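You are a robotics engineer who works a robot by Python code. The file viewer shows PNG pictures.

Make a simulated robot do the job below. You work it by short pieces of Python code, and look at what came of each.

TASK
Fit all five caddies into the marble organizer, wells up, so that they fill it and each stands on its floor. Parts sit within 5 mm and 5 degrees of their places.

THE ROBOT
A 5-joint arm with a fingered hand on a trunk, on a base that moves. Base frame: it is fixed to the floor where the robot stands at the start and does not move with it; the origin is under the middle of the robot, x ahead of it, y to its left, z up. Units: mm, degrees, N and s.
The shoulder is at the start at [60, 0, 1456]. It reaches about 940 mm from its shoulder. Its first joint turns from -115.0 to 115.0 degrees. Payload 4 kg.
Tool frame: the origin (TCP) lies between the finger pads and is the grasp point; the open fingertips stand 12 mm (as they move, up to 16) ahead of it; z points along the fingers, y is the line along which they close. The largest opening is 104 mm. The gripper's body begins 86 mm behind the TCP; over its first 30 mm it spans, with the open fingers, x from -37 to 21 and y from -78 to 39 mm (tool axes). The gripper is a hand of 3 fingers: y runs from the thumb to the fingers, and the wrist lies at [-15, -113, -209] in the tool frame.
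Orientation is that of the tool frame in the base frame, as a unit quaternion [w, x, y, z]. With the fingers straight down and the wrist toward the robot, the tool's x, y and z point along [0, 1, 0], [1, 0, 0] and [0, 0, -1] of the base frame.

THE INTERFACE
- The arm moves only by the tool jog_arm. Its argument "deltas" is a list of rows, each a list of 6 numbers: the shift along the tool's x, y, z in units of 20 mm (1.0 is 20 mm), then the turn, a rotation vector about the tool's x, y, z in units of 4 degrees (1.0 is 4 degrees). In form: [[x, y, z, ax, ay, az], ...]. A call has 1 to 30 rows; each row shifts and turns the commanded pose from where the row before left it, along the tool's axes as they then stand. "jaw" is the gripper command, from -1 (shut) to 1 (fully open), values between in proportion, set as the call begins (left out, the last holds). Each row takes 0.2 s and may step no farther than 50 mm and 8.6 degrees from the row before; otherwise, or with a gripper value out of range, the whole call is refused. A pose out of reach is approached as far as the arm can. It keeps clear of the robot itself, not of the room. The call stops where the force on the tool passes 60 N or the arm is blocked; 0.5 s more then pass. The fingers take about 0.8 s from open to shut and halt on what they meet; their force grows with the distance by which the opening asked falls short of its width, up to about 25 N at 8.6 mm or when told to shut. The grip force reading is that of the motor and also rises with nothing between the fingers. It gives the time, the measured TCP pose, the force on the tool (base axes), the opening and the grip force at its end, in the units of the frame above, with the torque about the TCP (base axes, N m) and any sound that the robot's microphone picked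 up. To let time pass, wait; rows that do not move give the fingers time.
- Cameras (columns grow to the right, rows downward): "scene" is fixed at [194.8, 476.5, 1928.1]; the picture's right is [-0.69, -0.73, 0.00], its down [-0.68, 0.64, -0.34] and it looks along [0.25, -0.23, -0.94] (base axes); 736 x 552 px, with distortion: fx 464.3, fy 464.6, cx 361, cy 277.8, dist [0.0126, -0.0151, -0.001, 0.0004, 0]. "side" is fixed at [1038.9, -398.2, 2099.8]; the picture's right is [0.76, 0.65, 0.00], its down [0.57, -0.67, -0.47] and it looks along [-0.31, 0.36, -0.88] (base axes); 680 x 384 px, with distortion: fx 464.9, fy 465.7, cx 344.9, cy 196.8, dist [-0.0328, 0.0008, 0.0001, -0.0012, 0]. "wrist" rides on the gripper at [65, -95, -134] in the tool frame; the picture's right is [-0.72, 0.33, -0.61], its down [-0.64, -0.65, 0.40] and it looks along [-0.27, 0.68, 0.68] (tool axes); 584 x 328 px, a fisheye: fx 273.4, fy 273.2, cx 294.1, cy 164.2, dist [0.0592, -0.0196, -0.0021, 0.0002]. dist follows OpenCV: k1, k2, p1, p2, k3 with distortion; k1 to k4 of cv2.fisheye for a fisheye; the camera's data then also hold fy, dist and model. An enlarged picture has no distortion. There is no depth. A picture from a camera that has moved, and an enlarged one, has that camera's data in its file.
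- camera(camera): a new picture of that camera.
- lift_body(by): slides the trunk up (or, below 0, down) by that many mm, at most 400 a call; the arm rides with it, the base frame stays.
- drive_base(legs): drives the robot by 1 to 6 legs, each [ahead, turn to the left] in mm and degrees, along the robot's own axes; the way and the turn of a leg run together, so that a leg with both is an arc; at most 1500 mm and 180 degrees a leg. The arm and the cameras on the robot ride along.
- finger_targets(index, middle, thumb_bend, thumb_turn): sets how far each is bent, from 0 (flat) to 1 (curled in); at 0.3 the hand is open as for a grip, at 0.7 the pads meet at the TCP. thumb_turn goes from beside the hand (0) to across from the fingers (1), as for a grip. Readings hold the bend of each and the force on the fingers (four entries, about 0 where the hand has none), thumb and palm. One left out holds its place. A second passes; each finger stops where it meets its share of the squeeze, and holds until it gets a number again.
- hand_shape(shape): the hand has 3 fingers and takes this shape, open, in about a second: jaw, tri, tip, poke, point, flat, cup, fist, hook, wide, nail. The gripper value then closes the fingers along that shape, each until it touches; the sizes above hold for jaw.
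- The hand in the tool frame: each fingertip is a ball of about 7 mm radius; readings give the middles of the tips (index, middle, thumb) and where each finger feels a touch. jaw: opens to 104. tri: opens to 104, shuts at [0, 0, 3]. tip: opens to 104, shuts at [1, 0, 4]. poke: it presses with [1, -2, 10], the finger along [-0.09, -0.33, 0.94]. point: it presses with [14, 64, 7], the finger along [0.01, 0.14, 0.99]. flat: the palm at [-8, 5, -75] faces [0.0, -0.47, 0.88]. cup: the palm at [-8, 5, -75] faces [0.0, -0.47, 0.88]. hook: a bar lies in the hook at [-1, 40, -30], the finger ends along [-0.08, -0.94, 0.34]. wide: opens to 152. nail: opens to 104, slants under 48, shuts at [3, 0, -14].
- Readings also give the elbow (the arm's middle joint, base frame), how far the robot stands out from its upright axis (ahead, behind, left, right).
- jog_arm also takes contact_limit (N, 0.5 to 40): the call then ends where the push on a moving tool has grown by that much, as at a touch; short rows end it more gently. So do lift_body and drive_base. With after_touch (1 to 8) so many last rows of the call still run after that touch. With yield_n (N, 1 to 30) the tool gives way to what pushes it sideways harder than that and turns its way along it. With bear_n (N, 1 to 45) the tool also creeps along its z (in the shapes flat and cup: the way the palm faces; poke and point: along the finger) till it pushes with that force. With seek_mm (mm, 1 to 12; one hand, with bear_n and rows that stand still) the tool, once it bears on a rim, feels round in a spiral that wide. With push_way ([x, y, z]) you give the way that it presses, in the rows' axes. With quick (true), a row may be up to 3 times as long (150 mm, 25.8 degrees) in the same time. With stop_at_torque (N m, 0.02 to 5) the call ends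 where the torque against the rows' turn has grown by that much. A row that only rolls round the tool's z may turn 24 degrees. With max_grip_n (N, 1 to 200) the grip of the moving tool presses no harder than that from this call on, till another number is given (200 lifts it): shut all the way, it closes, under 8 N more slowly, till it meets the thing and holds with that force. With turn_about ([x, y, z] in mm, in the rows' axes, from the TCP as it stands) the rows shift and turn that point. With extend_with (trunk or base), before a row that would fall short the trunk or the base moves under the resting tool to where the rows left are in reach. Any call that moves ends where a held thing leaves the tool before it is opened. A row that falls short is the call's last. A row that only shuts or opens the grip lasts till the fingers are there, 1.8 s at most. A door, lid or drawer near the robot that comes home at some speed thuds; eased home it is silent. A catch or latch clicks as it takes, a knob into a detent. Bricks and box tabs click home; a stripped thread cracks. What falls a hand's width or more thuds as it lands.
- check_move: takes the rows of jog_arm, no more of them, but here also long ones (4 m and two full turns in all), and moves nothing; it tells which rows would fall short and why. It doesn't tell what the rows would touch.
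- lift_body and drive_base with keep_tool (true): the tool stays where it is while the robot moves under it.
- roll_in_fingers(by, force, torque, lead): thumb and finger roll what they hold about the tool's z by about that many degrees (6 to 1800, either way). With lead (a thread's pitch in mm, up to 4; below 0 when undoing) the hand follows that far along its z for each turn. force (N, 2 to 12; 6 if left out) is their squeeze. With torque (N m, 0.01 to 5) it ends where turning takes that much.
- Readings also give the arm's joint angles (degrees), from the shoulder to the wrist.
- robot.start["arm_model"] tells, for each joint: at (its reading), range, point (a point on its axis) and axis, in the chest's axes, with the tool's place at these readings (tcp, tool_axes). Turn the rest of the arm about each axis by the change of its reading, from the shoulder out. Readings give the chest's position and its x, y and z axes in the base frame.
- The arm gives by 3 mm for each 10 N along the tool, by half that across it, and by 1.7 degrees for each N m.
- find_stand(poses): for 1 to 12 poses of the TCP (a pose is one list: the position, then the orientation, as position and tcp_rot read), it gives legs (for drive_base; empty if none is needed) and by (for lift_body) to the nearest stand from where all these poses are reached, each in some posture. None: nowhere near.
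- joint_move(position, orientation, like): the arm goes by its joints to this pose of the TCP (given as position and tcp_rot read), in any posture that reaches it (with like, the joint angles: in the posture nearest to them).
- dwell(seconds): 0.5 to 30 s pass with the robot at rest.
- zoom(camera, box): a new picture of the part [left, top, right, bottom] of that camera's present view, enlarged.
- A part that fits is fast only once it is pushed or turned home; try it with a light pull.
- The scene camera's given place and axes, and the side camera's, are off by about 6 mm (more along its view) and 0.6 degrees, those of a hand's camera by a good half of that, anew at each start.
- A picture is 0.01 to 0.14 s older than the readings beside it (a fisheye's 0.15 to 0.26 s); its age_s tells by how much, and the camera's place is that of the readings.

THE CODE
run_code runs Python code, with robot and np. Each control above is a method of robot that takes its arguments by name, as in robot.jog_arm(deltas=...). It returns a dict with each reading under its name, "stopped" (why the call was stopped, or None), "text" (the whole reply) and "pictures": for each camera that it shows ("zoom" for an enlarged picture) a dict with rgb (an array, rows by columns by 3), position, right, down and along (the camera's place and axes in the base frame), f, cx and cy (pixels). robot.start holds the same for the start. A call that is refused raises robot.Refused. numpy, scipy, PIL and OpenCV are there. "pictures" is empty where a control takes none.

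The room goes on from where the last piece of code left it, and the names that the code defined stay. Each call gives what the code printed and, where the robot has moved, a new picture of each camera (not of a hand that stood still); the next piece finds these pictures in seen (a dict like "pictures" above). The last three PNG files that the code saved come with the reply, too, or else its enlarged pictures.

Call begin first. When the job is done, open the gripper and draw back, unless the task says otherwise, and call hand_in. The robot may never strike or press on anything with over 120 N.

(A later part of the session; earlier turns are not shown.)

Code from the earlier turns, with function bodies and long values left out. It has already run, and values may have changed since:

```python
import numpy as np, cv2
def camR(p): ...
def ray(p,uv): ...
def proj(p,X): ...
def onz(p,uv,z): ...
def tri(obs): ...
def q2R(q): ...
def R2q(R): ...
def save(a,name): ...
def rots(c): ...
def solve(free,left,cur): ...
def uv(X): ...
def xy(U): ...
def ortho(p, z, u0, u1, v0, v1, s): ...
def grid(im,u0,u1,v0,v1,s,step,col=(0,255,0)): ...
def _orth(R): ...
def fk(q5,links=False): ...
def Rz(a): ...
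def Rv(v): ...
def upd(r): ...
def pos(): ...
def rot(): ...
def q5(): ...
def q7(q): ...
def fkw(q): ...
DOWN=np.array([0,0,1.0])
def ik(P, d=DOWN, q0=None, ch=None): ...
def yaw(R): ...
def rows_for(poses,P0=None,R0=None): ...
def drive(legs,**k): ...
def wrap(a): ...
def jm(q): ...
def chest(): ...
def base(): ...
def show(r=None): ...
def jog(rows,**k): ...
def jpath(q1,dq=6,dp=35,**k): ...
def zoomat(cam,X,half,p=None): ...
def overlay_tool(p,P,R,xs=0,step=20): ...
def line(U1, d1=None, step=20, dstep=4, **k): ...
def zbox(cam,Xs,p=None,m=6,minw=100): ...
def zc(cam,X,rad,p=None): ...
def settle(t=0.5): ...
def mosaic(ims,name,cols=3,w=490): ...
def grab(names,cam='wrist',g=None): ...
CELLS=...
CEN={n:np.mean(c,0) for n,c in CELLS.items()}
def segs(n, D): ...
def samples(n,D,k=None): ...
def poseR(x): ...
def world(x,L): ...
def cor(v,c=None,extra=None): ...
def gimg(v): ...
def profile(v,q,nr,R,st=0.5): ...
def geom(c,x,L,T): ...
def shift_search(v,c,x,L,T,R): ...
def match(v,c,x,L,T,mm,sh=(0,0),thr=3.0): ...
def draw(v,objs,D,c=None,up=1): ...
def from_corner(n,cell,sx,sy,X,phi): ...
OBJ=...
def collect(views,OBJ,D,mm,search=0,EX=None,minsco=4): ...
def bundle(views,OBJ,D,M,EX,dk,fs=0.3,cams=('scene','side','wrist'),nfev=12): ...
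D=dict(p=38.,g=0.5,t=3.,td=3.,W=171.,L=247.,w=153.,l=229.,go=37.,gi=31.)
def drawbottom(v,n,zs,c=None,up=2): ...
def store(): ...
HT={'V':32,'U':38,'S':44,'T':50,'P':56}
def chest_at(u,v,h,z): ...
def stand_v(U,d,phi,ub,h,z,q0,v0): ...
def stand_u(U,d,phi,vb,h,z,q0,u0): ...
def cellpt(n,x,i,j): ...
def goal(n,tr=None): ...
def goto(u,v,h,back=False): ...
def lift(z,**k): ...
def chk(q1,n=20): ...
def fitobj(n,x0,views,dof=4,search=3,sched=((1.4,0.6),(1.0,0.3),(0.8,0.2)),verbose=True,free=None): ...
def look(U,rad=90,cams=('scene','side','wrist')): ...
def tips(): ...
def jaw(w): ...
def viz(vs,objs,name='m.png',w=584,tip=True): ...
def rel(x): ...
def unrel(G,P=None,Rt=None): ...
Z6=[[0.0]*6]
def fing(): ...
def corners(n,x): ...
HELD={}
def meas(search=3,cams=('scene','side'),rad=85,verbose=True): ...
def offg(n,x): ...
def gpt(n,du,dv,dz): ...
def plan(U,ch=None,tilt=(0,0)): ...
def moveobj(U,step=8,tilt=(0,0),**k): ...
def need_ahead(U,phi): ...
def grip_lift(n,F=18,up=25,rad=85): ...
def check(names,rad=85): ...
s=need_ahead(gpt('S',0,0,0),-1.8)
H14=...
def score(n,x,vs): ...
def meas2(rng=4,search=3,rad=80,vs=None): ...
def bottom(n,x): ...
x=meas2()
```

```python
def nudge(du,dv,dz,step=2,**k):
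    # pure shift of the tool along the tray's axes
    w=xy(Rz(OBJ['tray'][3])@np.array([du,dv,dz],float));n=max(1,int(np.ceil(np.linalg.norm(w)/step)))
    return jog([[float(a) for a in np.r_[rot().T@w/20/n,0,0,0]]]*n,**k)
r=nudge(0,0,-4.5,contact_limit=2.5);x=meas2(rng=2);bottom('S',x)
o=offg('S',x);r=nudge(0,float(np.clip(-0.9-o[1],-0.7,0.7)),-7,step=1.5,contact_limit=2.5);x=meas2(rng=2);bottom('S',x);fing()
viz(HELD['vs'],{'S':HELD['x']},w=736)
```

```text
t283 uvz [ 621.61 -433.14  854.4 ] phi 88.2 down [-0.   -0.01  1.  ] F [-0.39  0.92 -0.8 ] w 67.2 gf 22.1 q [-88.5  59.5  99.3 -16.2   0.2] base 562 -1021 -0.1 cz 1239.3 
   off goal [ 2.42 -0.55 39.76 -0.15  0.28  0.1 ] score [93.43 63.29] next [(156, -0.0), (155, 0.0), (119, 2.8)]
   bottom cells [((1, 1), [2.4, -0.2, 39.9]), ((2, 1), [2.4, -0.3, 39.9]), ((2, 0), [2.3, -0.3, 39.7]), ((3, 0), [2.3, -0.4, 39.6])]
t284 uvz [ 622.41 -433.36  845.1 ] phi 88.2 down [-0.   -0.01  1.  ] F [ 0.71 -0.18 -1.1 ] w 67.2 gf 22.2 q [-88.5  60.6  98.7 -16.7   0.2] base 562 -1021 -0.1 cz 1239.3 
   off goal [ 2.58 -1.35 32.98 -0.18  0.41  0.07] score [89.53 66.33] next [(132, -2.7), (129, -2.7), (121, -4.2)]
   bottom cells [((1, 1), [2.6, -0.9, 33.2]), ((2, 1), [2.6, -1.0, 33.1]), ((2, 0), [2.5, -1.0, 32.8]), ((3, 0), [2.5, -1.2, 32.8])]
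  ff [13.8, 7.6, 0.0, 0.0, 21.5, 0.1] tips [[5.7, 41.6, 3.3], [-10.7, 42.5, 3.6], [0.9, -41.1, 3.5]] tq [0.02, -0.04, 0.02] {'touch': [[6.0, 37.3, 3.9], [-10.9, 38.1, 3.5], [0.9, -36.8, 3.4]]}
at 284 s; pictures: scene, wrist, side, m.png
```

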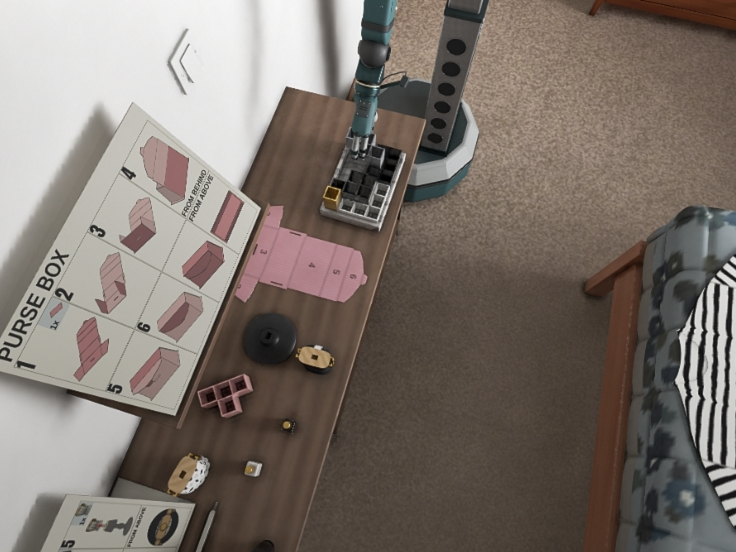

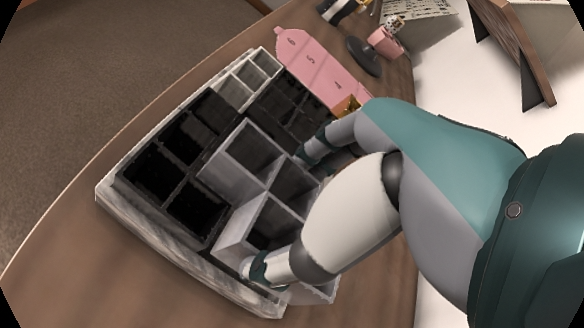

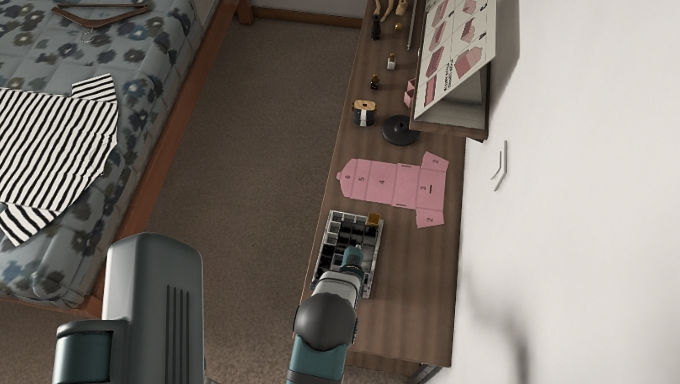

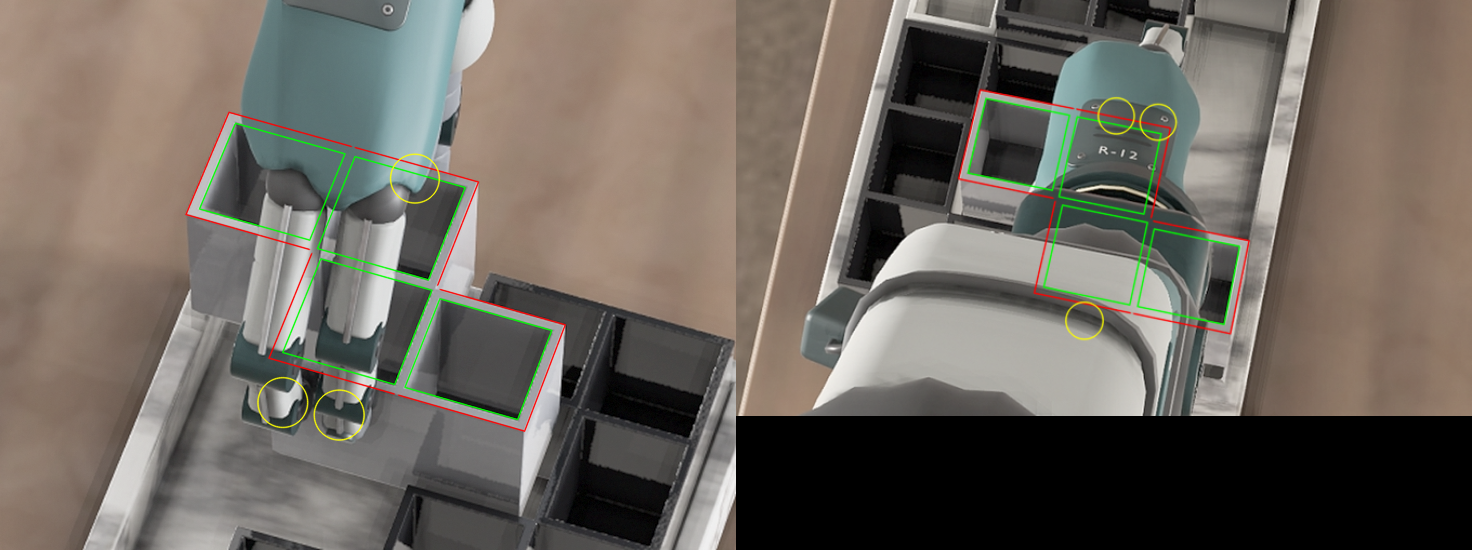

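```python
r=nudge(-3.0,1.0,-14,step=2,contact_limit=3);x=meas2(rng=2);bottom('S',x)
viz(HELD['vs'],{'S':HELD['x']},w=736)
```

```text
t286 uvz [ 619.34 -432.86  832.  ] phi 88.4 down [-0. -0.  1.] F [ 0.35  0.61 -1.5 ] w 67.2 gf 21.7 q [-88.7  62.8  97.3 -17.5   0.4] base 562 -1021 -0.1 cz 1239.3 
   off goal [ 0.51 -0.39 19.3   0.64  0.24  0.06] score [90.4  62.95] next [(153, -0.0), (128, 2.8), (123, 2.0)]
   bottom cells [((1, 1), [0.3, -0.6, 19.4]), ((2, 1), [0.3, -0.2, 19.4]), ((2, 0), [0.7, -0.2, 19.2]), ((3, 0), [0.7, 0.2, 19.2])]
at 286 s; pictures: scene, wrist, side, m.png
```

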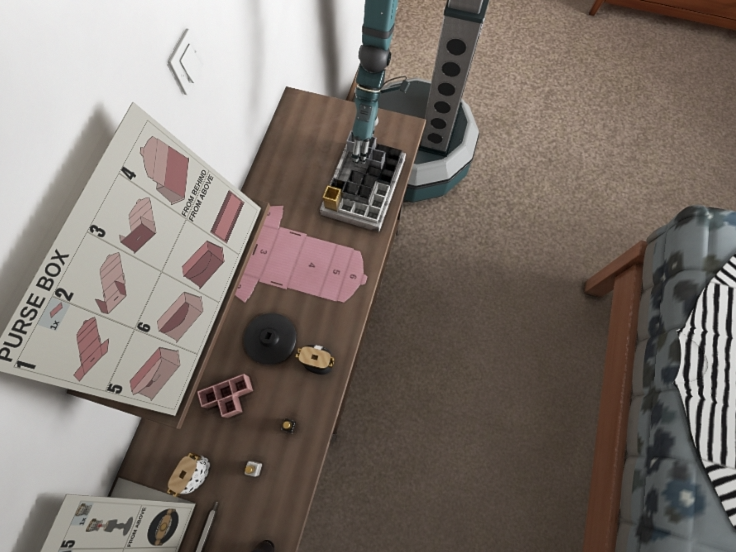

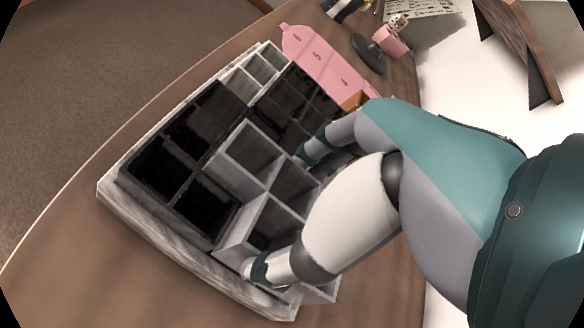

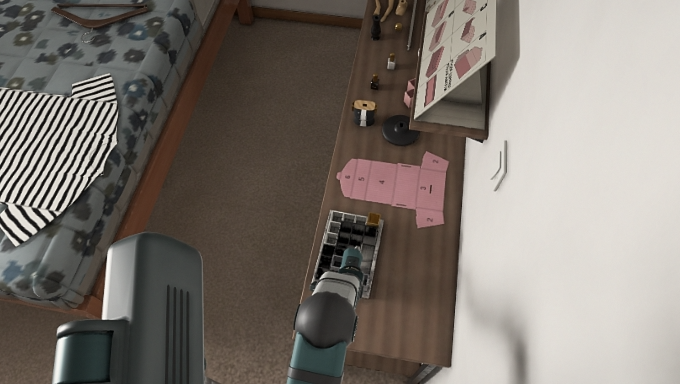

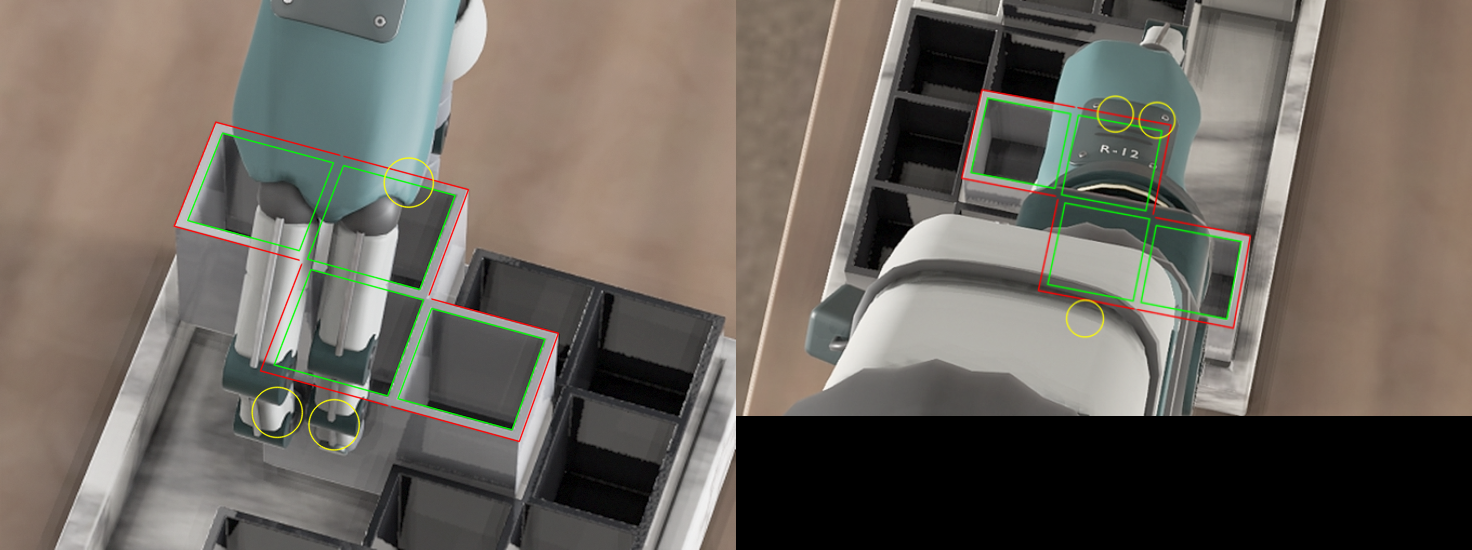

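```python
r=nudge(-1.3,0,-1.5,step=2);x=meas2(rng=1);bottom('S',x)
r=nudge(0,0,-8,step=1.5,contact_limit=2.5);x=meas2(rng=2);bottom('S',x);fing()
viz(HELD['vs'],{'S':HELD['x']},w=736)
```

```text
t287 uvz [ 618.35 -432.98  830.1 ] phi 88.4 down [-0.01 -0.    1.  ] F [ 0.8  -0.81 -1.1 ] w 67.2 gf 21.9 q [-88.8  63.   97.2 -17.6   0.5] base 561 -1021 -0.1 cz 1239.3 
   off goal [-0.28 -0.47 17.07  0.77  0.2   0.14] score [88.04 65.01] next [(152, -0.0), (127, 1.9)]
   bottom cells [((1, 1), [-0.6, -0.8, 17.2]), ((2, 1), [-0.7, -0.3, 17.1]), ((2, 0), [-0.1, -0.3, 17.0]), ((3, 0), [-0.1, 0.2, 16.9])]
t288 uvz [ 618.36 -432.76  823.3 ] phi 88.4 down [-0.01 -0.    1.  ] F [ 0.36  0.02 -0.6 ] w 67.1 gf 22.2 q [-88.8  64.2  96.5 -18.    0.5] base 562 -1021 -0.1 cz 1239.3 
   off goal [-0.7  -0.87  9.51  0.61  0.22  0.21] score [86.69 63.71] next [(149, 0.0), (138, 1.4), (128, 2.6)]
   bottom cells [((1, 1), [-1.1, -1.1, 9.7]), ((2, 1), [-1.1, -0.7, 9.6]), ((2, 0), [-0.7, -0.7, 9.4]), ((3, 0), [-0.7, -0.3, 9.3])]
  ff [13.5, 7.9, 0.1, 0.0, 21.4, 0.1] tips [[5.7, 41.6, 3.3], [-10.9, 42.0, 4.2], [0.5, -41.6, 3.1]] tq [0.0, 0.01, -0.03] {'touch': [[5.6, 38.1, 4.3], [-11.4, 37.9, 4.1], [0.2, -37.0, 3.4]]}
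at 288 s; pictures: scene, wrist, side, m.png
```

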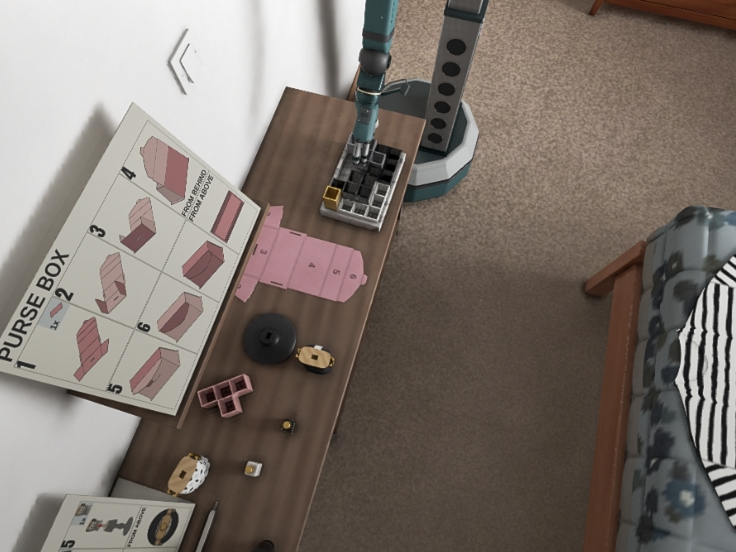

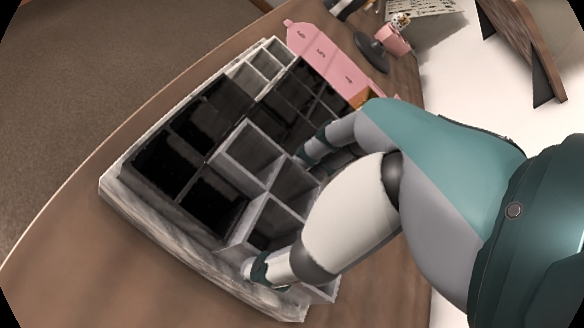

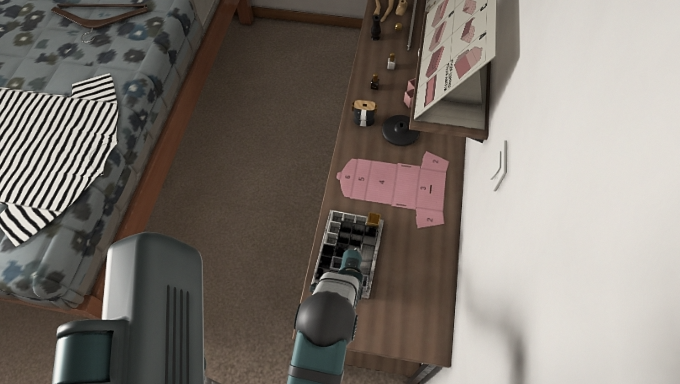

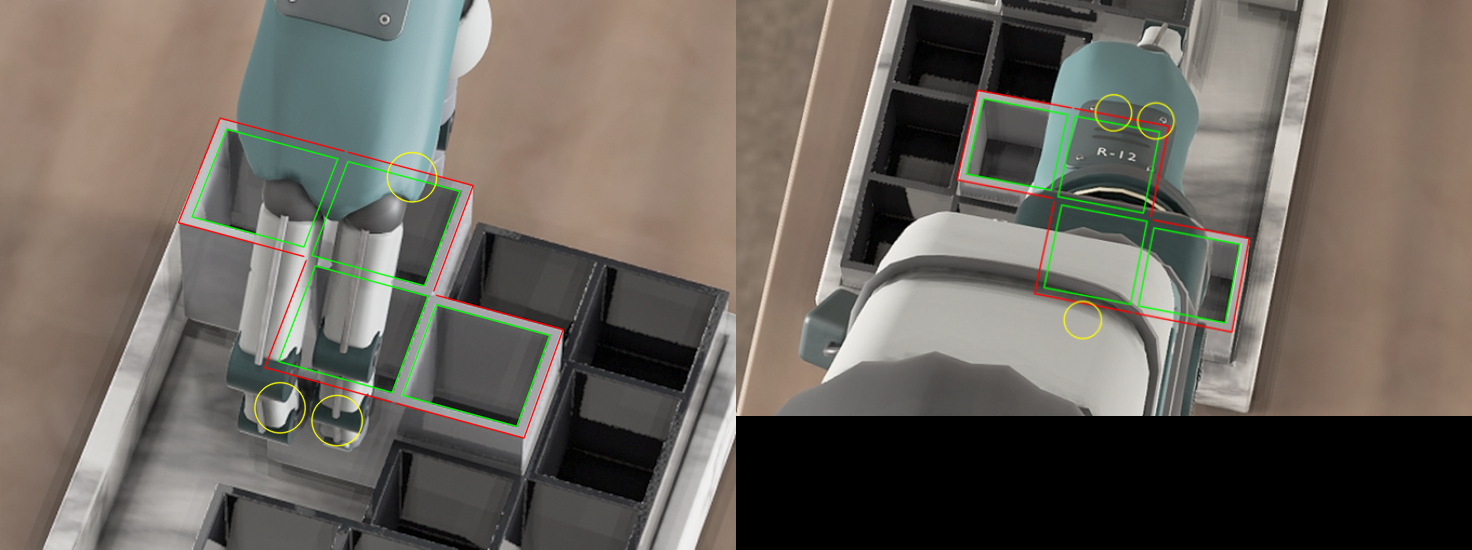

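```python
r=nudge(-0.9,-0.3,-7.5,step=1.5,contact_limit=4);x=meas2(rng=1);bottom('S',x)
r=nudge(-0.3,-0.5,-3.5,step=0.8,contact_limit=3);x=meas2(rng=1);bottom('S',x)
if offg('S',x)[2]<2:
    jog(Z6*4,jaw=jaw(85))
    nudge(0,0,40,step=5,contact_limit=4)
    line([600,-600,980],DOWN,step=20);settle()
    OBJ['S']=x;check(['V','P','U','S'])
```

```text
t290 uvz [ 618.75 -433.1   816.6 ] phi 88.3 down [-0.   -0.01  1.  ] F [ 2.18 -0.22 -0.3 ] w 66.6 gf 21.9 q [-88.9  65.3  95.8 -18.5   0.5] base 562 -1021 -0.1 cz 1239.3 
   off goal [-1.51 -0.91  2.2  -0.01  0.33  0.08] score [85.34 61.77] next [(146, 0.0), (126, 1.4)]
   bottom cells [((1, 1), [-1.6, -0.6, 2.4]), ((2, 1), [-1.6, -0.7, 2.3]), ((2, 0), [-1.6, -0.7, 2.1]), ((3, 0), [-1.6, -0.7, 2.0])]
t292 uvz [ 619.03 -432.8   814.  ] phi 88.3 down [-0.   -0.01  1.  ] F [2.62 1.14 0.3 ] w 66.8 gf 22.1 q [-88.9  65.5  95.7 -18.6   0.5] base 562 -1021 -0.1 cz 1239.3 STOP stopped in row 5: the force on the tool changed by as much as was asked; the commanded pose now lies on the row's line, as far along as the tool got
   off goal [-1.46 -0.65  0.04 -0.03  0.02  0.11] score [85.12 61.49] next [(146, 0.0), (115, -1.2)]
   bottom cells [((1, 1), [-1.5, -0.6, 0.1]), ((2, 1), [-1.5, -0.6, 0.0]), ((2, 0), [-1.5, -0.6, 0.0]), ((3, 0), [-1.5, -0.7, -0.0])]
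t293 uvz [ 617.7  -434.11  813.8 ] phi 88.3 down [-0.   -0.01  1.  ] F [0.32 0.16 0.4 ] w 85.5 gf 0.0 q [-88.9  65.5  95.7 -18.7   0.5] base 561 -1021 -0.1 cz 1239.3 
t295 uvz [ 618.72 -433.54  854.  ] phi 88.3 down [-0.   -0.01  1.  ] F [ 0.11 -0.41  0.  ] w 85.5 gf 0.1 q [-88.9  59.6  99.4 -16.4   0.5] base 561 -1021 -0.1 cz 1239.3 
t298 uvz [ 599.95 -598.45  980.7 ] phi 91.1 down [0. 0. 1.] F [-0.08 -0.53 -0.9 ] w 85.5 gf 0.0 q [-91.   27.1 138.7 -22.6  -0.1] base 561 -1021 -0.1 cz 1239.3 
 fit V [ 568.14 -281.27  807.55   -1.73    0.02    0.04] [('scene', 157, 0.13), ('side', 152, 0.1)] of 224
    V off goal [-1.02  1.17  0.05  0.05  0.02  0.04]
 fit P [ 612.15 -313.8   831.36   -1.25   -0.17    0.05] [('scene', 169, 0.13), ('side', 174, 0.1)] of 210
    P off goal [-1.61  0.43 -0.14  0.54 -0.17  0.05]
 fit U [ 556.6  -412.31  813.22   -1.82    0.04    0.01] [('scene', 191, 0.16), ('side', 191, 0.13)] of 224
    U off goal [-0.87 -0.97 -0.28 -0.03  0.04  0.01]
 fit S [ 616.07 -433.23  819.47   -1.79   -0.05    0.07] [('scene', 176, 0.07), ('side', 170, 0.05)] of 182
    S off goal [-1.57 -1.02 -0.03 -0.   -0.05  0.07]
at 299 s; pictures: scene, wrist, side, m.png
```

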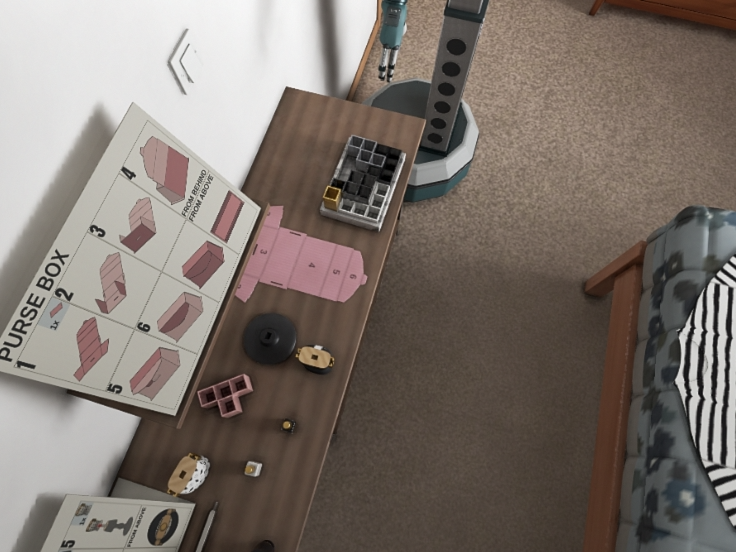

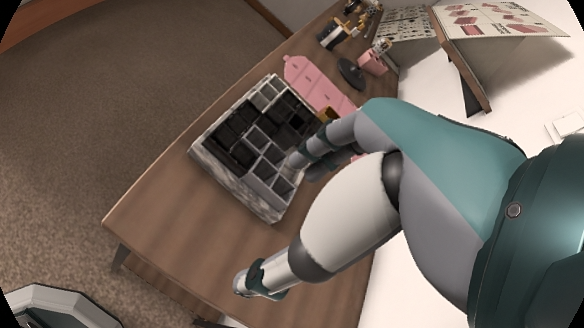

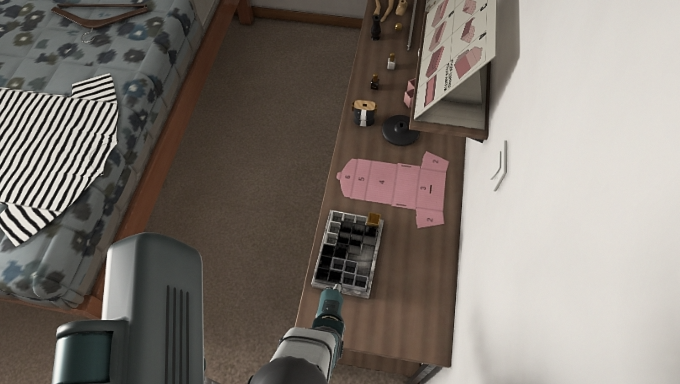

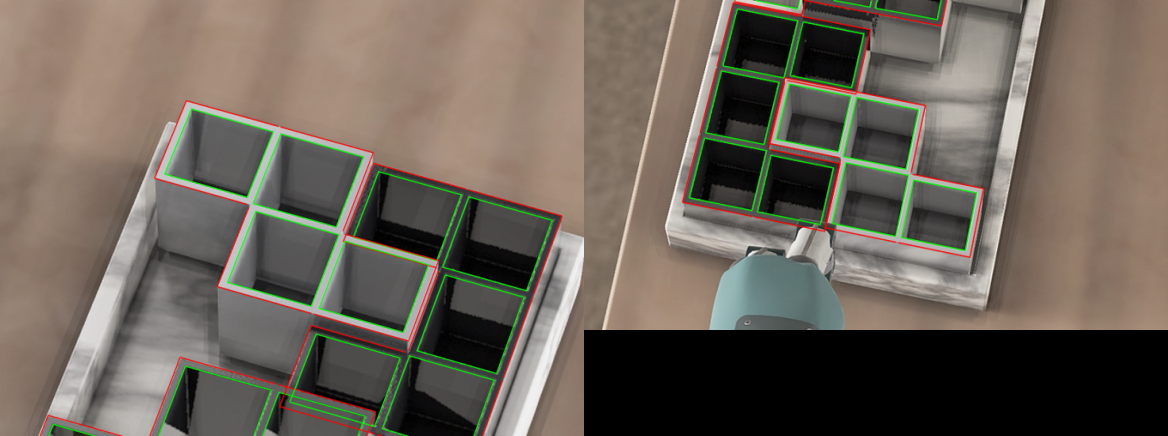

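```python
store()
dT=np.array([-0.174,0,0.985])
Tr=OBJ['T']+np.array([2.5,0,0,0]);Upick=cellpt('T',Tr,2.975,2)+[0,0,-6.5];print(Upick)
for z in (1240,1200): print(stand_v(Upick,dT,Tr[3],160,-90,z,[-50,80,50,10,15],750))
u0,v0,h0=base();drive([[170-u0,0]])
drive([[0,wrap(-90-base()[2])]])
u0,v0,h0=base()
a=wrap(np.degrees(np.arctan2(v0-100,u0-150))-h0);print(a)
if abs(a)>0.4: drive([[0,a]])
drive([[-900,0]])
```

```text
[752.75 290.34 806.7 ]
(np.float64(797.2272055282529), array([-51.11,  84.96,  49.68,   7.22,  16.35]), -51.89517244233667, 1.4952993764149626e-13)
(np.float64(797.2272055282507), array([-51.11,  78.52,  55.78,   7.56,  16.35]), -51.89517244233707, 7.750698628446696e-12)
t301 uvz [ 199.62 -598.84  979.9 ] phi 91.2 down [0.   0.01 1.  ] F [-0.33 -0.97  0.4 ] w 85.5 gf 0.1 q [-90.9  27.1 138.6 -22.4  -0.1] base 161 -1023 0.1 cz 1239.7 
t305 uvz [  585.55 -1056.4    981.  ] phi 1.7 down [0.   0.01 1.  ] F [ 1.24 -1.06  0.1 ] w 85.5 gf 0.0 q [-90.9  27.  138.6 -22.4  -0.1] base 161 -1023 -89.3 cz 1239.7 
-0.10631125344207248
t310 uvz [ 580.33 -172.24  981.5 ] phi 0.9 down [0.   0.01 1.  ] F [1.12 0.74 0.1 ] w 85.5 gf 0.0 q [-90.9  27.  138.6 -22.4  -0.1] base 157 -133 -90.0 cz 1238.6
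at 310 s; pictures: scene, wrist, side
```

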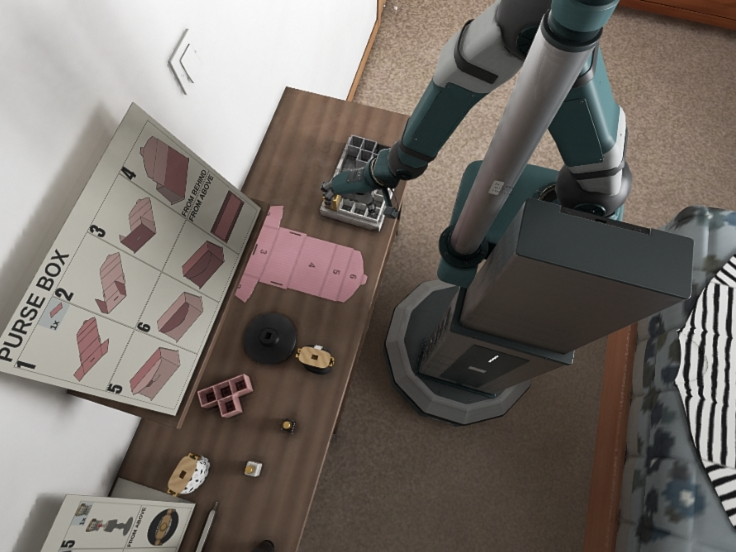

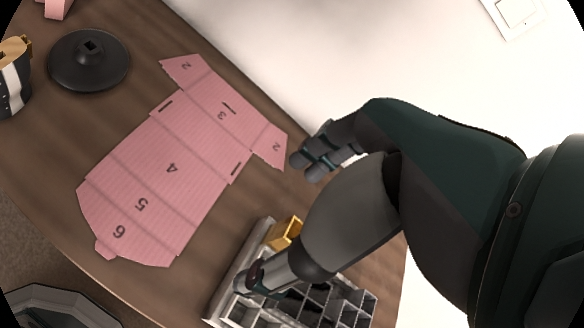

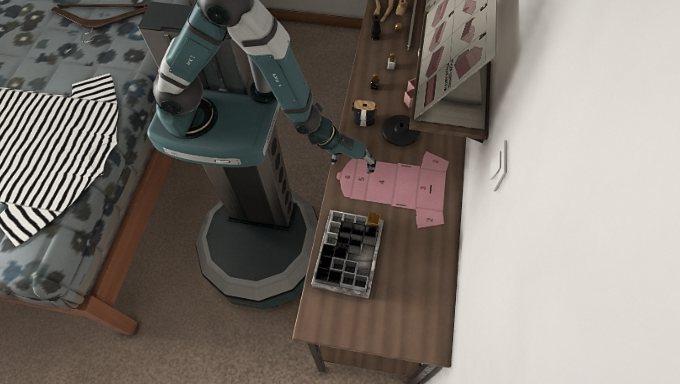

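```python
u0,v0,h0=base()
line([640,v0-60-150,985],DOWN);line([570,v0-60-320,985],dT,jaw=jaw(48))
drive([[v0-797,0]])
u0,v0,h0=base();print(stand_v(Upick,dT,Tr[3],u0,h0,1239,[-50,80,50,10,15],790))
settle()
vs=look(OBJ['T'],100);x=fitobj('T',OBJ['T'],vs[:1],free=[0,1,3]);fitobj('T',OBJ['T'],vs[2:],free=[0,1,3],search=6);viz(vs,{'T':x})
```

```text
t313 uvz [ 638.25 -340.32  985.3 ] phi -19.0 down [-0.  0.  1.] F [-0.12  0.19 -0.1 ] w 85.5 gf 0.2 q [-71.1  32.9 123.4 -13.1   0.1] base 157 -133 -90.0 cz 1238.6 
t315 uvz [ 572.53 -513.34  983.9 ] phi -53.3 down [-0.18 -0.    0.98] F [-0.31 -0.74  0.3 ] w 46.6 gf 0.1 q [-49.8  35.  121.2 -14.4  16.5] base 156 -133 -90.0 cz 1238.6 
t320 uvz [570.7  416.68 984.3 ] phi -53.0 down [-0.17 -0.    0.99] F [ 0.44 -0.83  1.3 ] w 46.6 gf 0.1 q [-49.7  35.  121.2 -14.4  16.3] base 154 797 -89.8 cz 1240.7 
(np.float64(801.8695899083527), array([-50.89,  86.47,  46.13,   9.25,  16.35]), -51.89517238608968, 3.460726221563071e-13)
 fit T [745.09 297.01 813.2  -51.92   0.     0.  ] [('scene', 161, 0.06)] of 182
 fit T [748.06 296.17 813.2  -51.96   0.     0.  ] [('wrist', 162, 0.07)] of 182
at 320 s; pictures: scene, wrist, side, m.png
```

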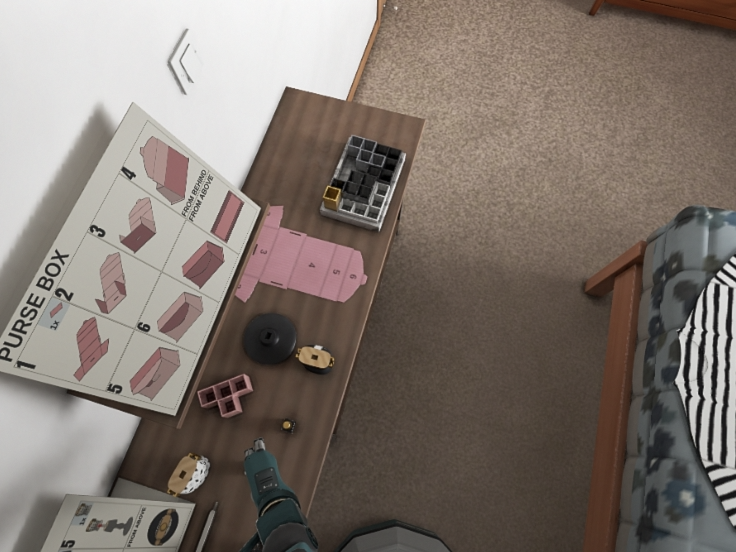

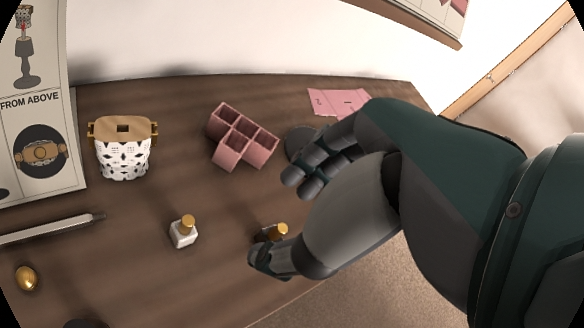

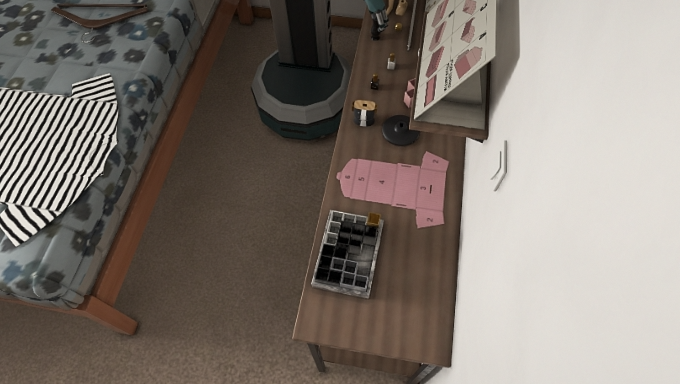

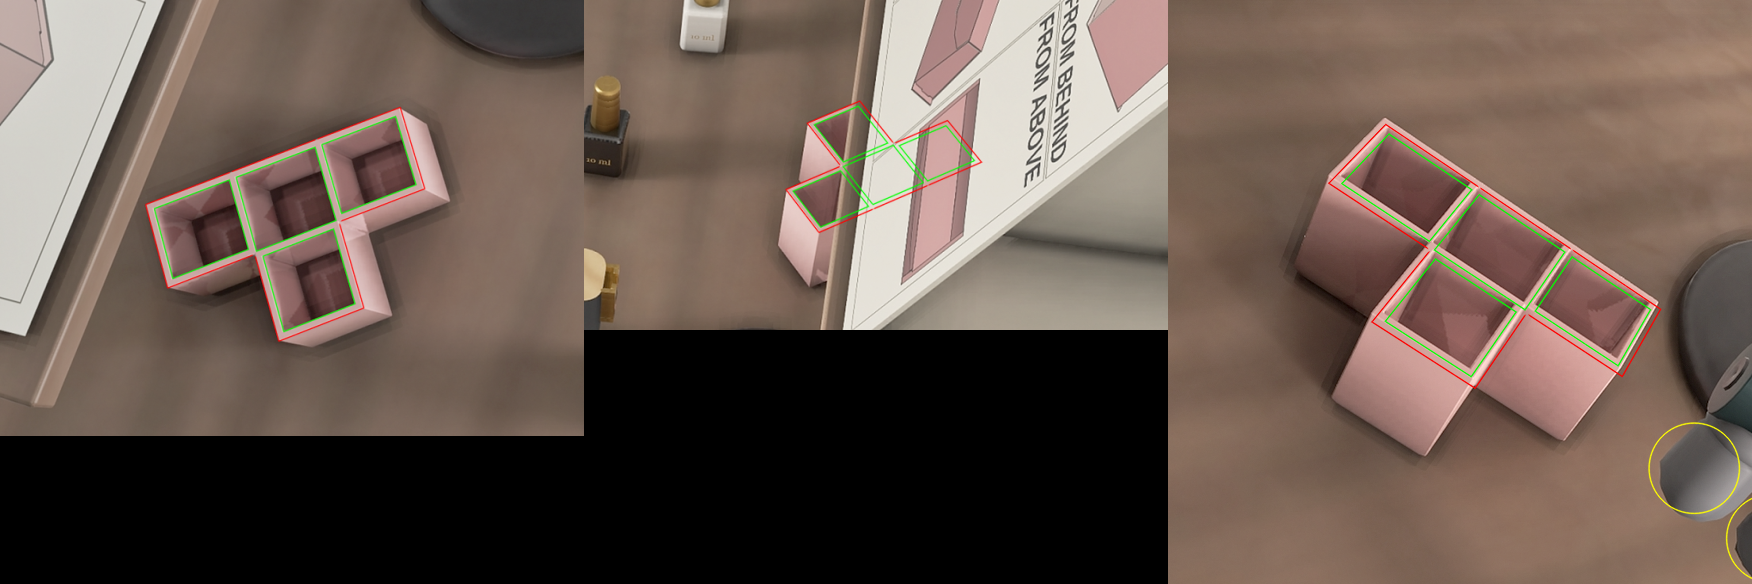

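```python
line([600,405,885],dT,step=15,jaw=jaw(50))
r=line(Upick+[0,0,45],dT,step=8,contact_limit=6)
if not r['stopped']: line(Upick+[0,0,24],dT,step=6,contact_limit=4)
settle();show();print(Upick,tips())
def tipsrel(n,x):
    R,t=poseR(x);return (xy(tips())-t)@R+np.r_[CEN[n]*38,0]
vs=look(OBJ['T'],85,('scene','wrist'));x=fitobj('T',OBJ['T'],vs[:1],free=[0,1,3]);xw=fitobj('T',Tr,vs[1:],free=[0,1,3],search=5);viz(vs,{'T':x},w=736)
print(tipsrel('T',Tr)-[114,76,0]);print(tipsrel('T',xw)-[114,76,0])
```

```text
t322 uvz [600.22 404.02 883.4 ] phi -52.3 down [-0.18  0.    0.98] F [ 0.36  0.02 -0.1 ] w 49.2 gf 0.0 q [-50.7  52.9 110.1 -21.   16.6] base 156 796 -89.8 cz 1239.6 
t330 uvz [752.29 290.01 853.1 ] phi -51.4 down [-0.17  0.    0.98] F [-0.76  0.09 -0.1 ] w 49.2 gf 0.1 q [-51.3  77.9  55.8   8.2  16.4] base 155 796 -89.8 cz 1239.6 
t332 uvz [751.68 291.75 830.8 ] phi -51.4 down [-0.17  0.    0.98] F [-0.25 -0.43 -0.3 ] w 49.2 gf 0.1 q [-51.3  81.1  53.3   7.4  16.4] base 156 796 -89.8 cz 1239.6 
t333 uvz [752.69 292.9  830.3 ] phi -51.4 down [-0.18  0.    0.98] F [ 0.32  0.16 -0.4 ] w 49.2 gf 0.0 q [-51.4  81.3  52.9   7.7  16.4] base 156 796 -89.8 cz 1239.6 
[752.75 290.34 806.7 ] [[777.95 271.86 827.82]
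 [764.03 261.4  824.6 ]
 [732.89 318.81 827.69]]
 fit T [744.99 297.03 813.2  -51.95   0.     0.  ] [('scene', 77, 0.06)] of 182
 fit T [747.79 295.08 813.2  -51.94   0.     0.  ] [('wrist', 110, 0.12)] of 182
[[ 29.15   8.43  14.62]
 [ 28.79  -8.98  11.41]
 [-35.6    1.94  14.5 ]]
[[ 27.38   9.43  14.62]
 [ 27.03  -7.98  11.41]
 [-37.36   2.9   14.5 ]]
at 333 s; pictures: scene, wrist, side, m.png
```

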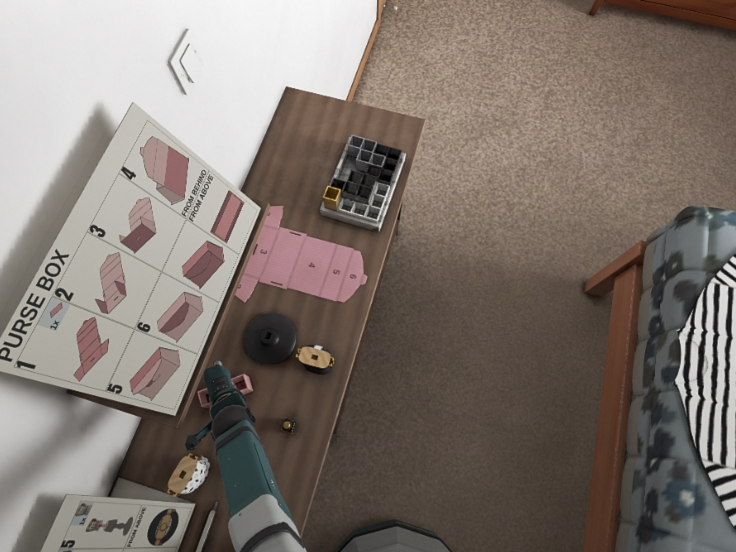

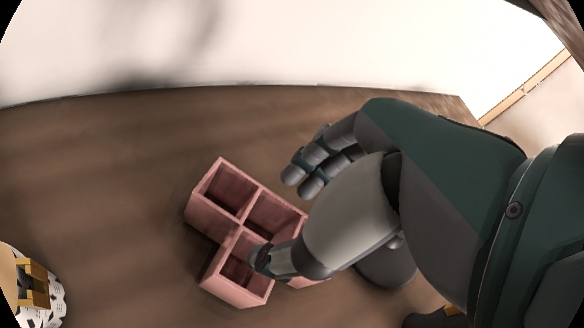

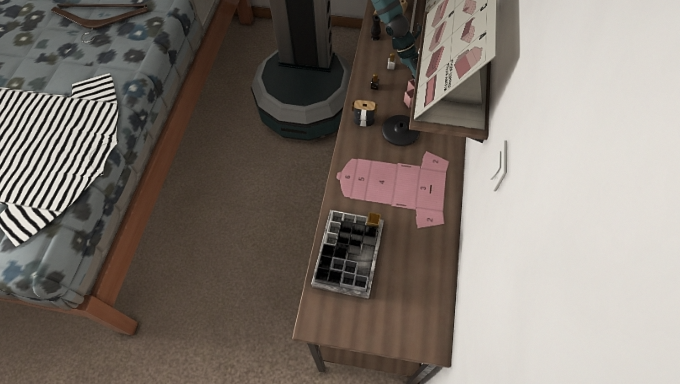

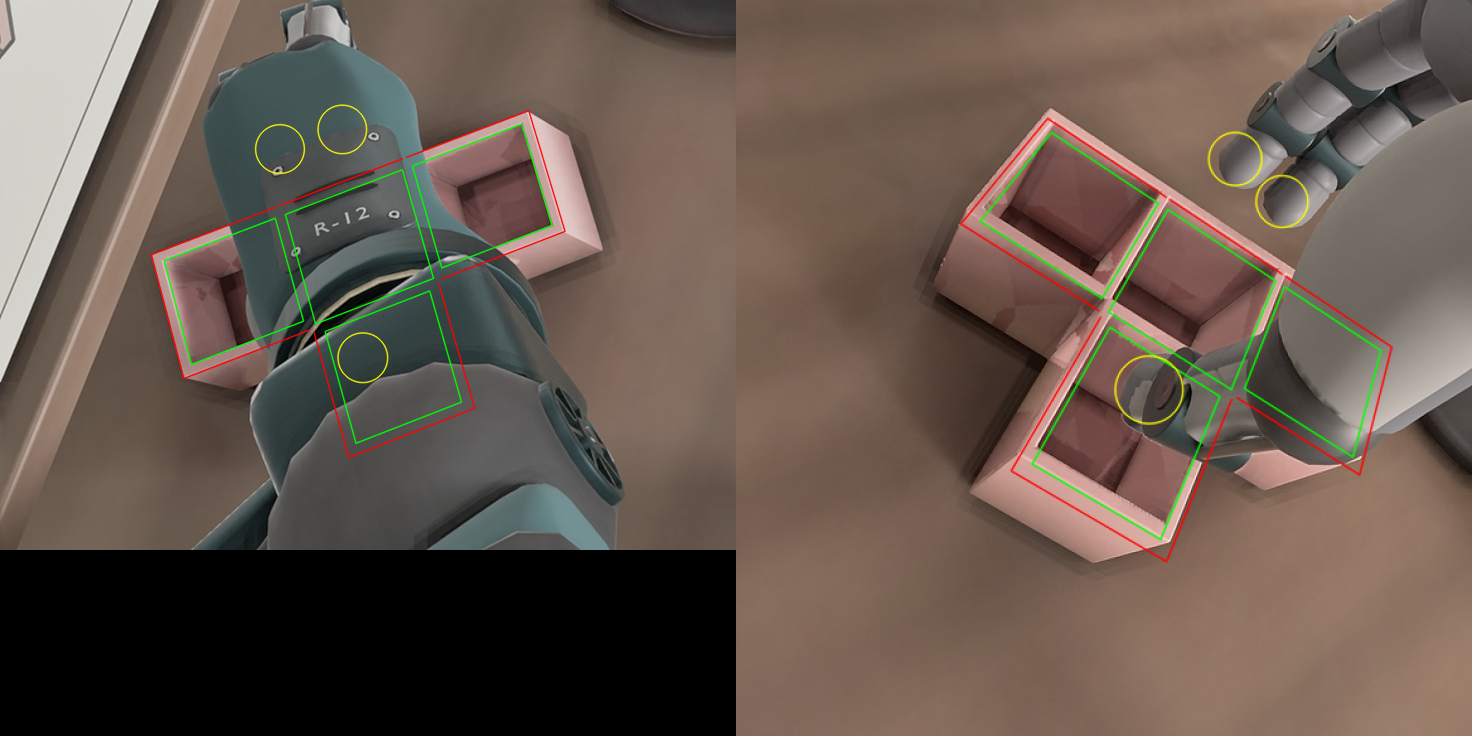

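```python
line(Upick+[0.3,-0.3,19],dT,step=3,contact_limit=3);print(tipsrel('T',Tr)-[114,76,0])
r=line(Upick+[0.3,-0.3,0],dT,step=3,contact_limit=2.5);print(tipsrel('T',Tr)-[114,76,0])
if not r['stopped']:
    jog(Z6*3,jaw=-1,max_grip_n=22);fing()
    vs=look(OBJ['T'],85,('scene','wrist'));x=fitobj('T',OBJ['T'],vs[:1],free=[0,1,3]);HELD.update(n='T',G=rel(x))
    line(uv(pos())+[0,0,25],step=8);settle();fing()
    x0=unrel(HELD['G']);vs=look(x0,85,('scene','wrist'));x=fitobj('T',x0,vs[:1],free=[0,1,3]);viz(vs,{'T':x},w=736)
```

```text
t334 uvz [752.34 289.29 825.  ] phi -51.4 down [-0.17  0.    0.98] F [-0.97 -0.48 -0.4 ] w 49.2 gf 0.0 q [-51.2  82.4  51.3   8.1  16.3] base 156 796 -89.8 cz 1239.6 
[[ 31.77   5.92   9.28]
 [ 31.4  -11.49   6.09]
 [-32.98  -0.57   9.23]]
t335 uvz [752.92 289.3  808.4 ] phi -51.4 down [-0.17  0.    0.98] F [ 0.35 -0.2   0.3 ] w 49.2 gf 0.1 q [-51.3  85.2  48.6   8.   16.4] base 156 796 -89.8 cz 1239.6 
[[ 32.12   6.39  -7.32]
 [ 31.76 -11.03 -10.51]
 [-32.63  -0.1   -7.37]]
t337 uvz [752.34 290.09 808.7 ] phi -51.4 down [-0.17  0.    0.98] F [-0.15 -0.26  0.8 ] w 32.3 gf 22.2 q [-51.2  85.3  48.5   8.   16.3] base 155 796 -89.8 cz 1239.6 
  ff [13.2, 7.7, 0.0, 0.0, 20.9, 0.0] tips [[5.7, 23.4, 3.5], [-10.6, 24.5, 4.2], [-0.3, -24.8, 2.9]] tq [-0.02, -0.02, 0.01] {'touch': [[6.5, 18.6, 4.9], [-11.2, 18.9, 3.5], [0.5, -20.4, 3.0]]}
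 fit T [744.38 297.31 813.2  -51.95   0.     0.  ] [('scene', 67, 0.07)] of 182
t338 uvz [753.36 288.46 833.5 ] phi -51.8 down [-0.18 -0.    0.98] F [0.24 0.21 0.1 ] w 32.2 gf 21.6 q [-51.3  81.2  52.4   8.1  16.7] base 156 796 -89.8 cz 1239.6 
  ff [13.2, 7.6, 0.0, 0.1, 20.8, 0.1] tips [[5.7, 23.4, 3.5], [-10.6, 24.5, 4.2], [-0.3, -24.8, 2.9]] tq [0.0, 0.0, 0.0] {'touch': [[5.6, 19.0, 4.2], [-11.0, 19.3, 3.7], [0.0, -19.5, 3.0]]}
 fit T [746.16 297.14 837.87 -52.2    0.03  -0.21] [('scene', 74, 0.09)] of 182
at 339 s; pictures: scene, wrist, side, m.png
```

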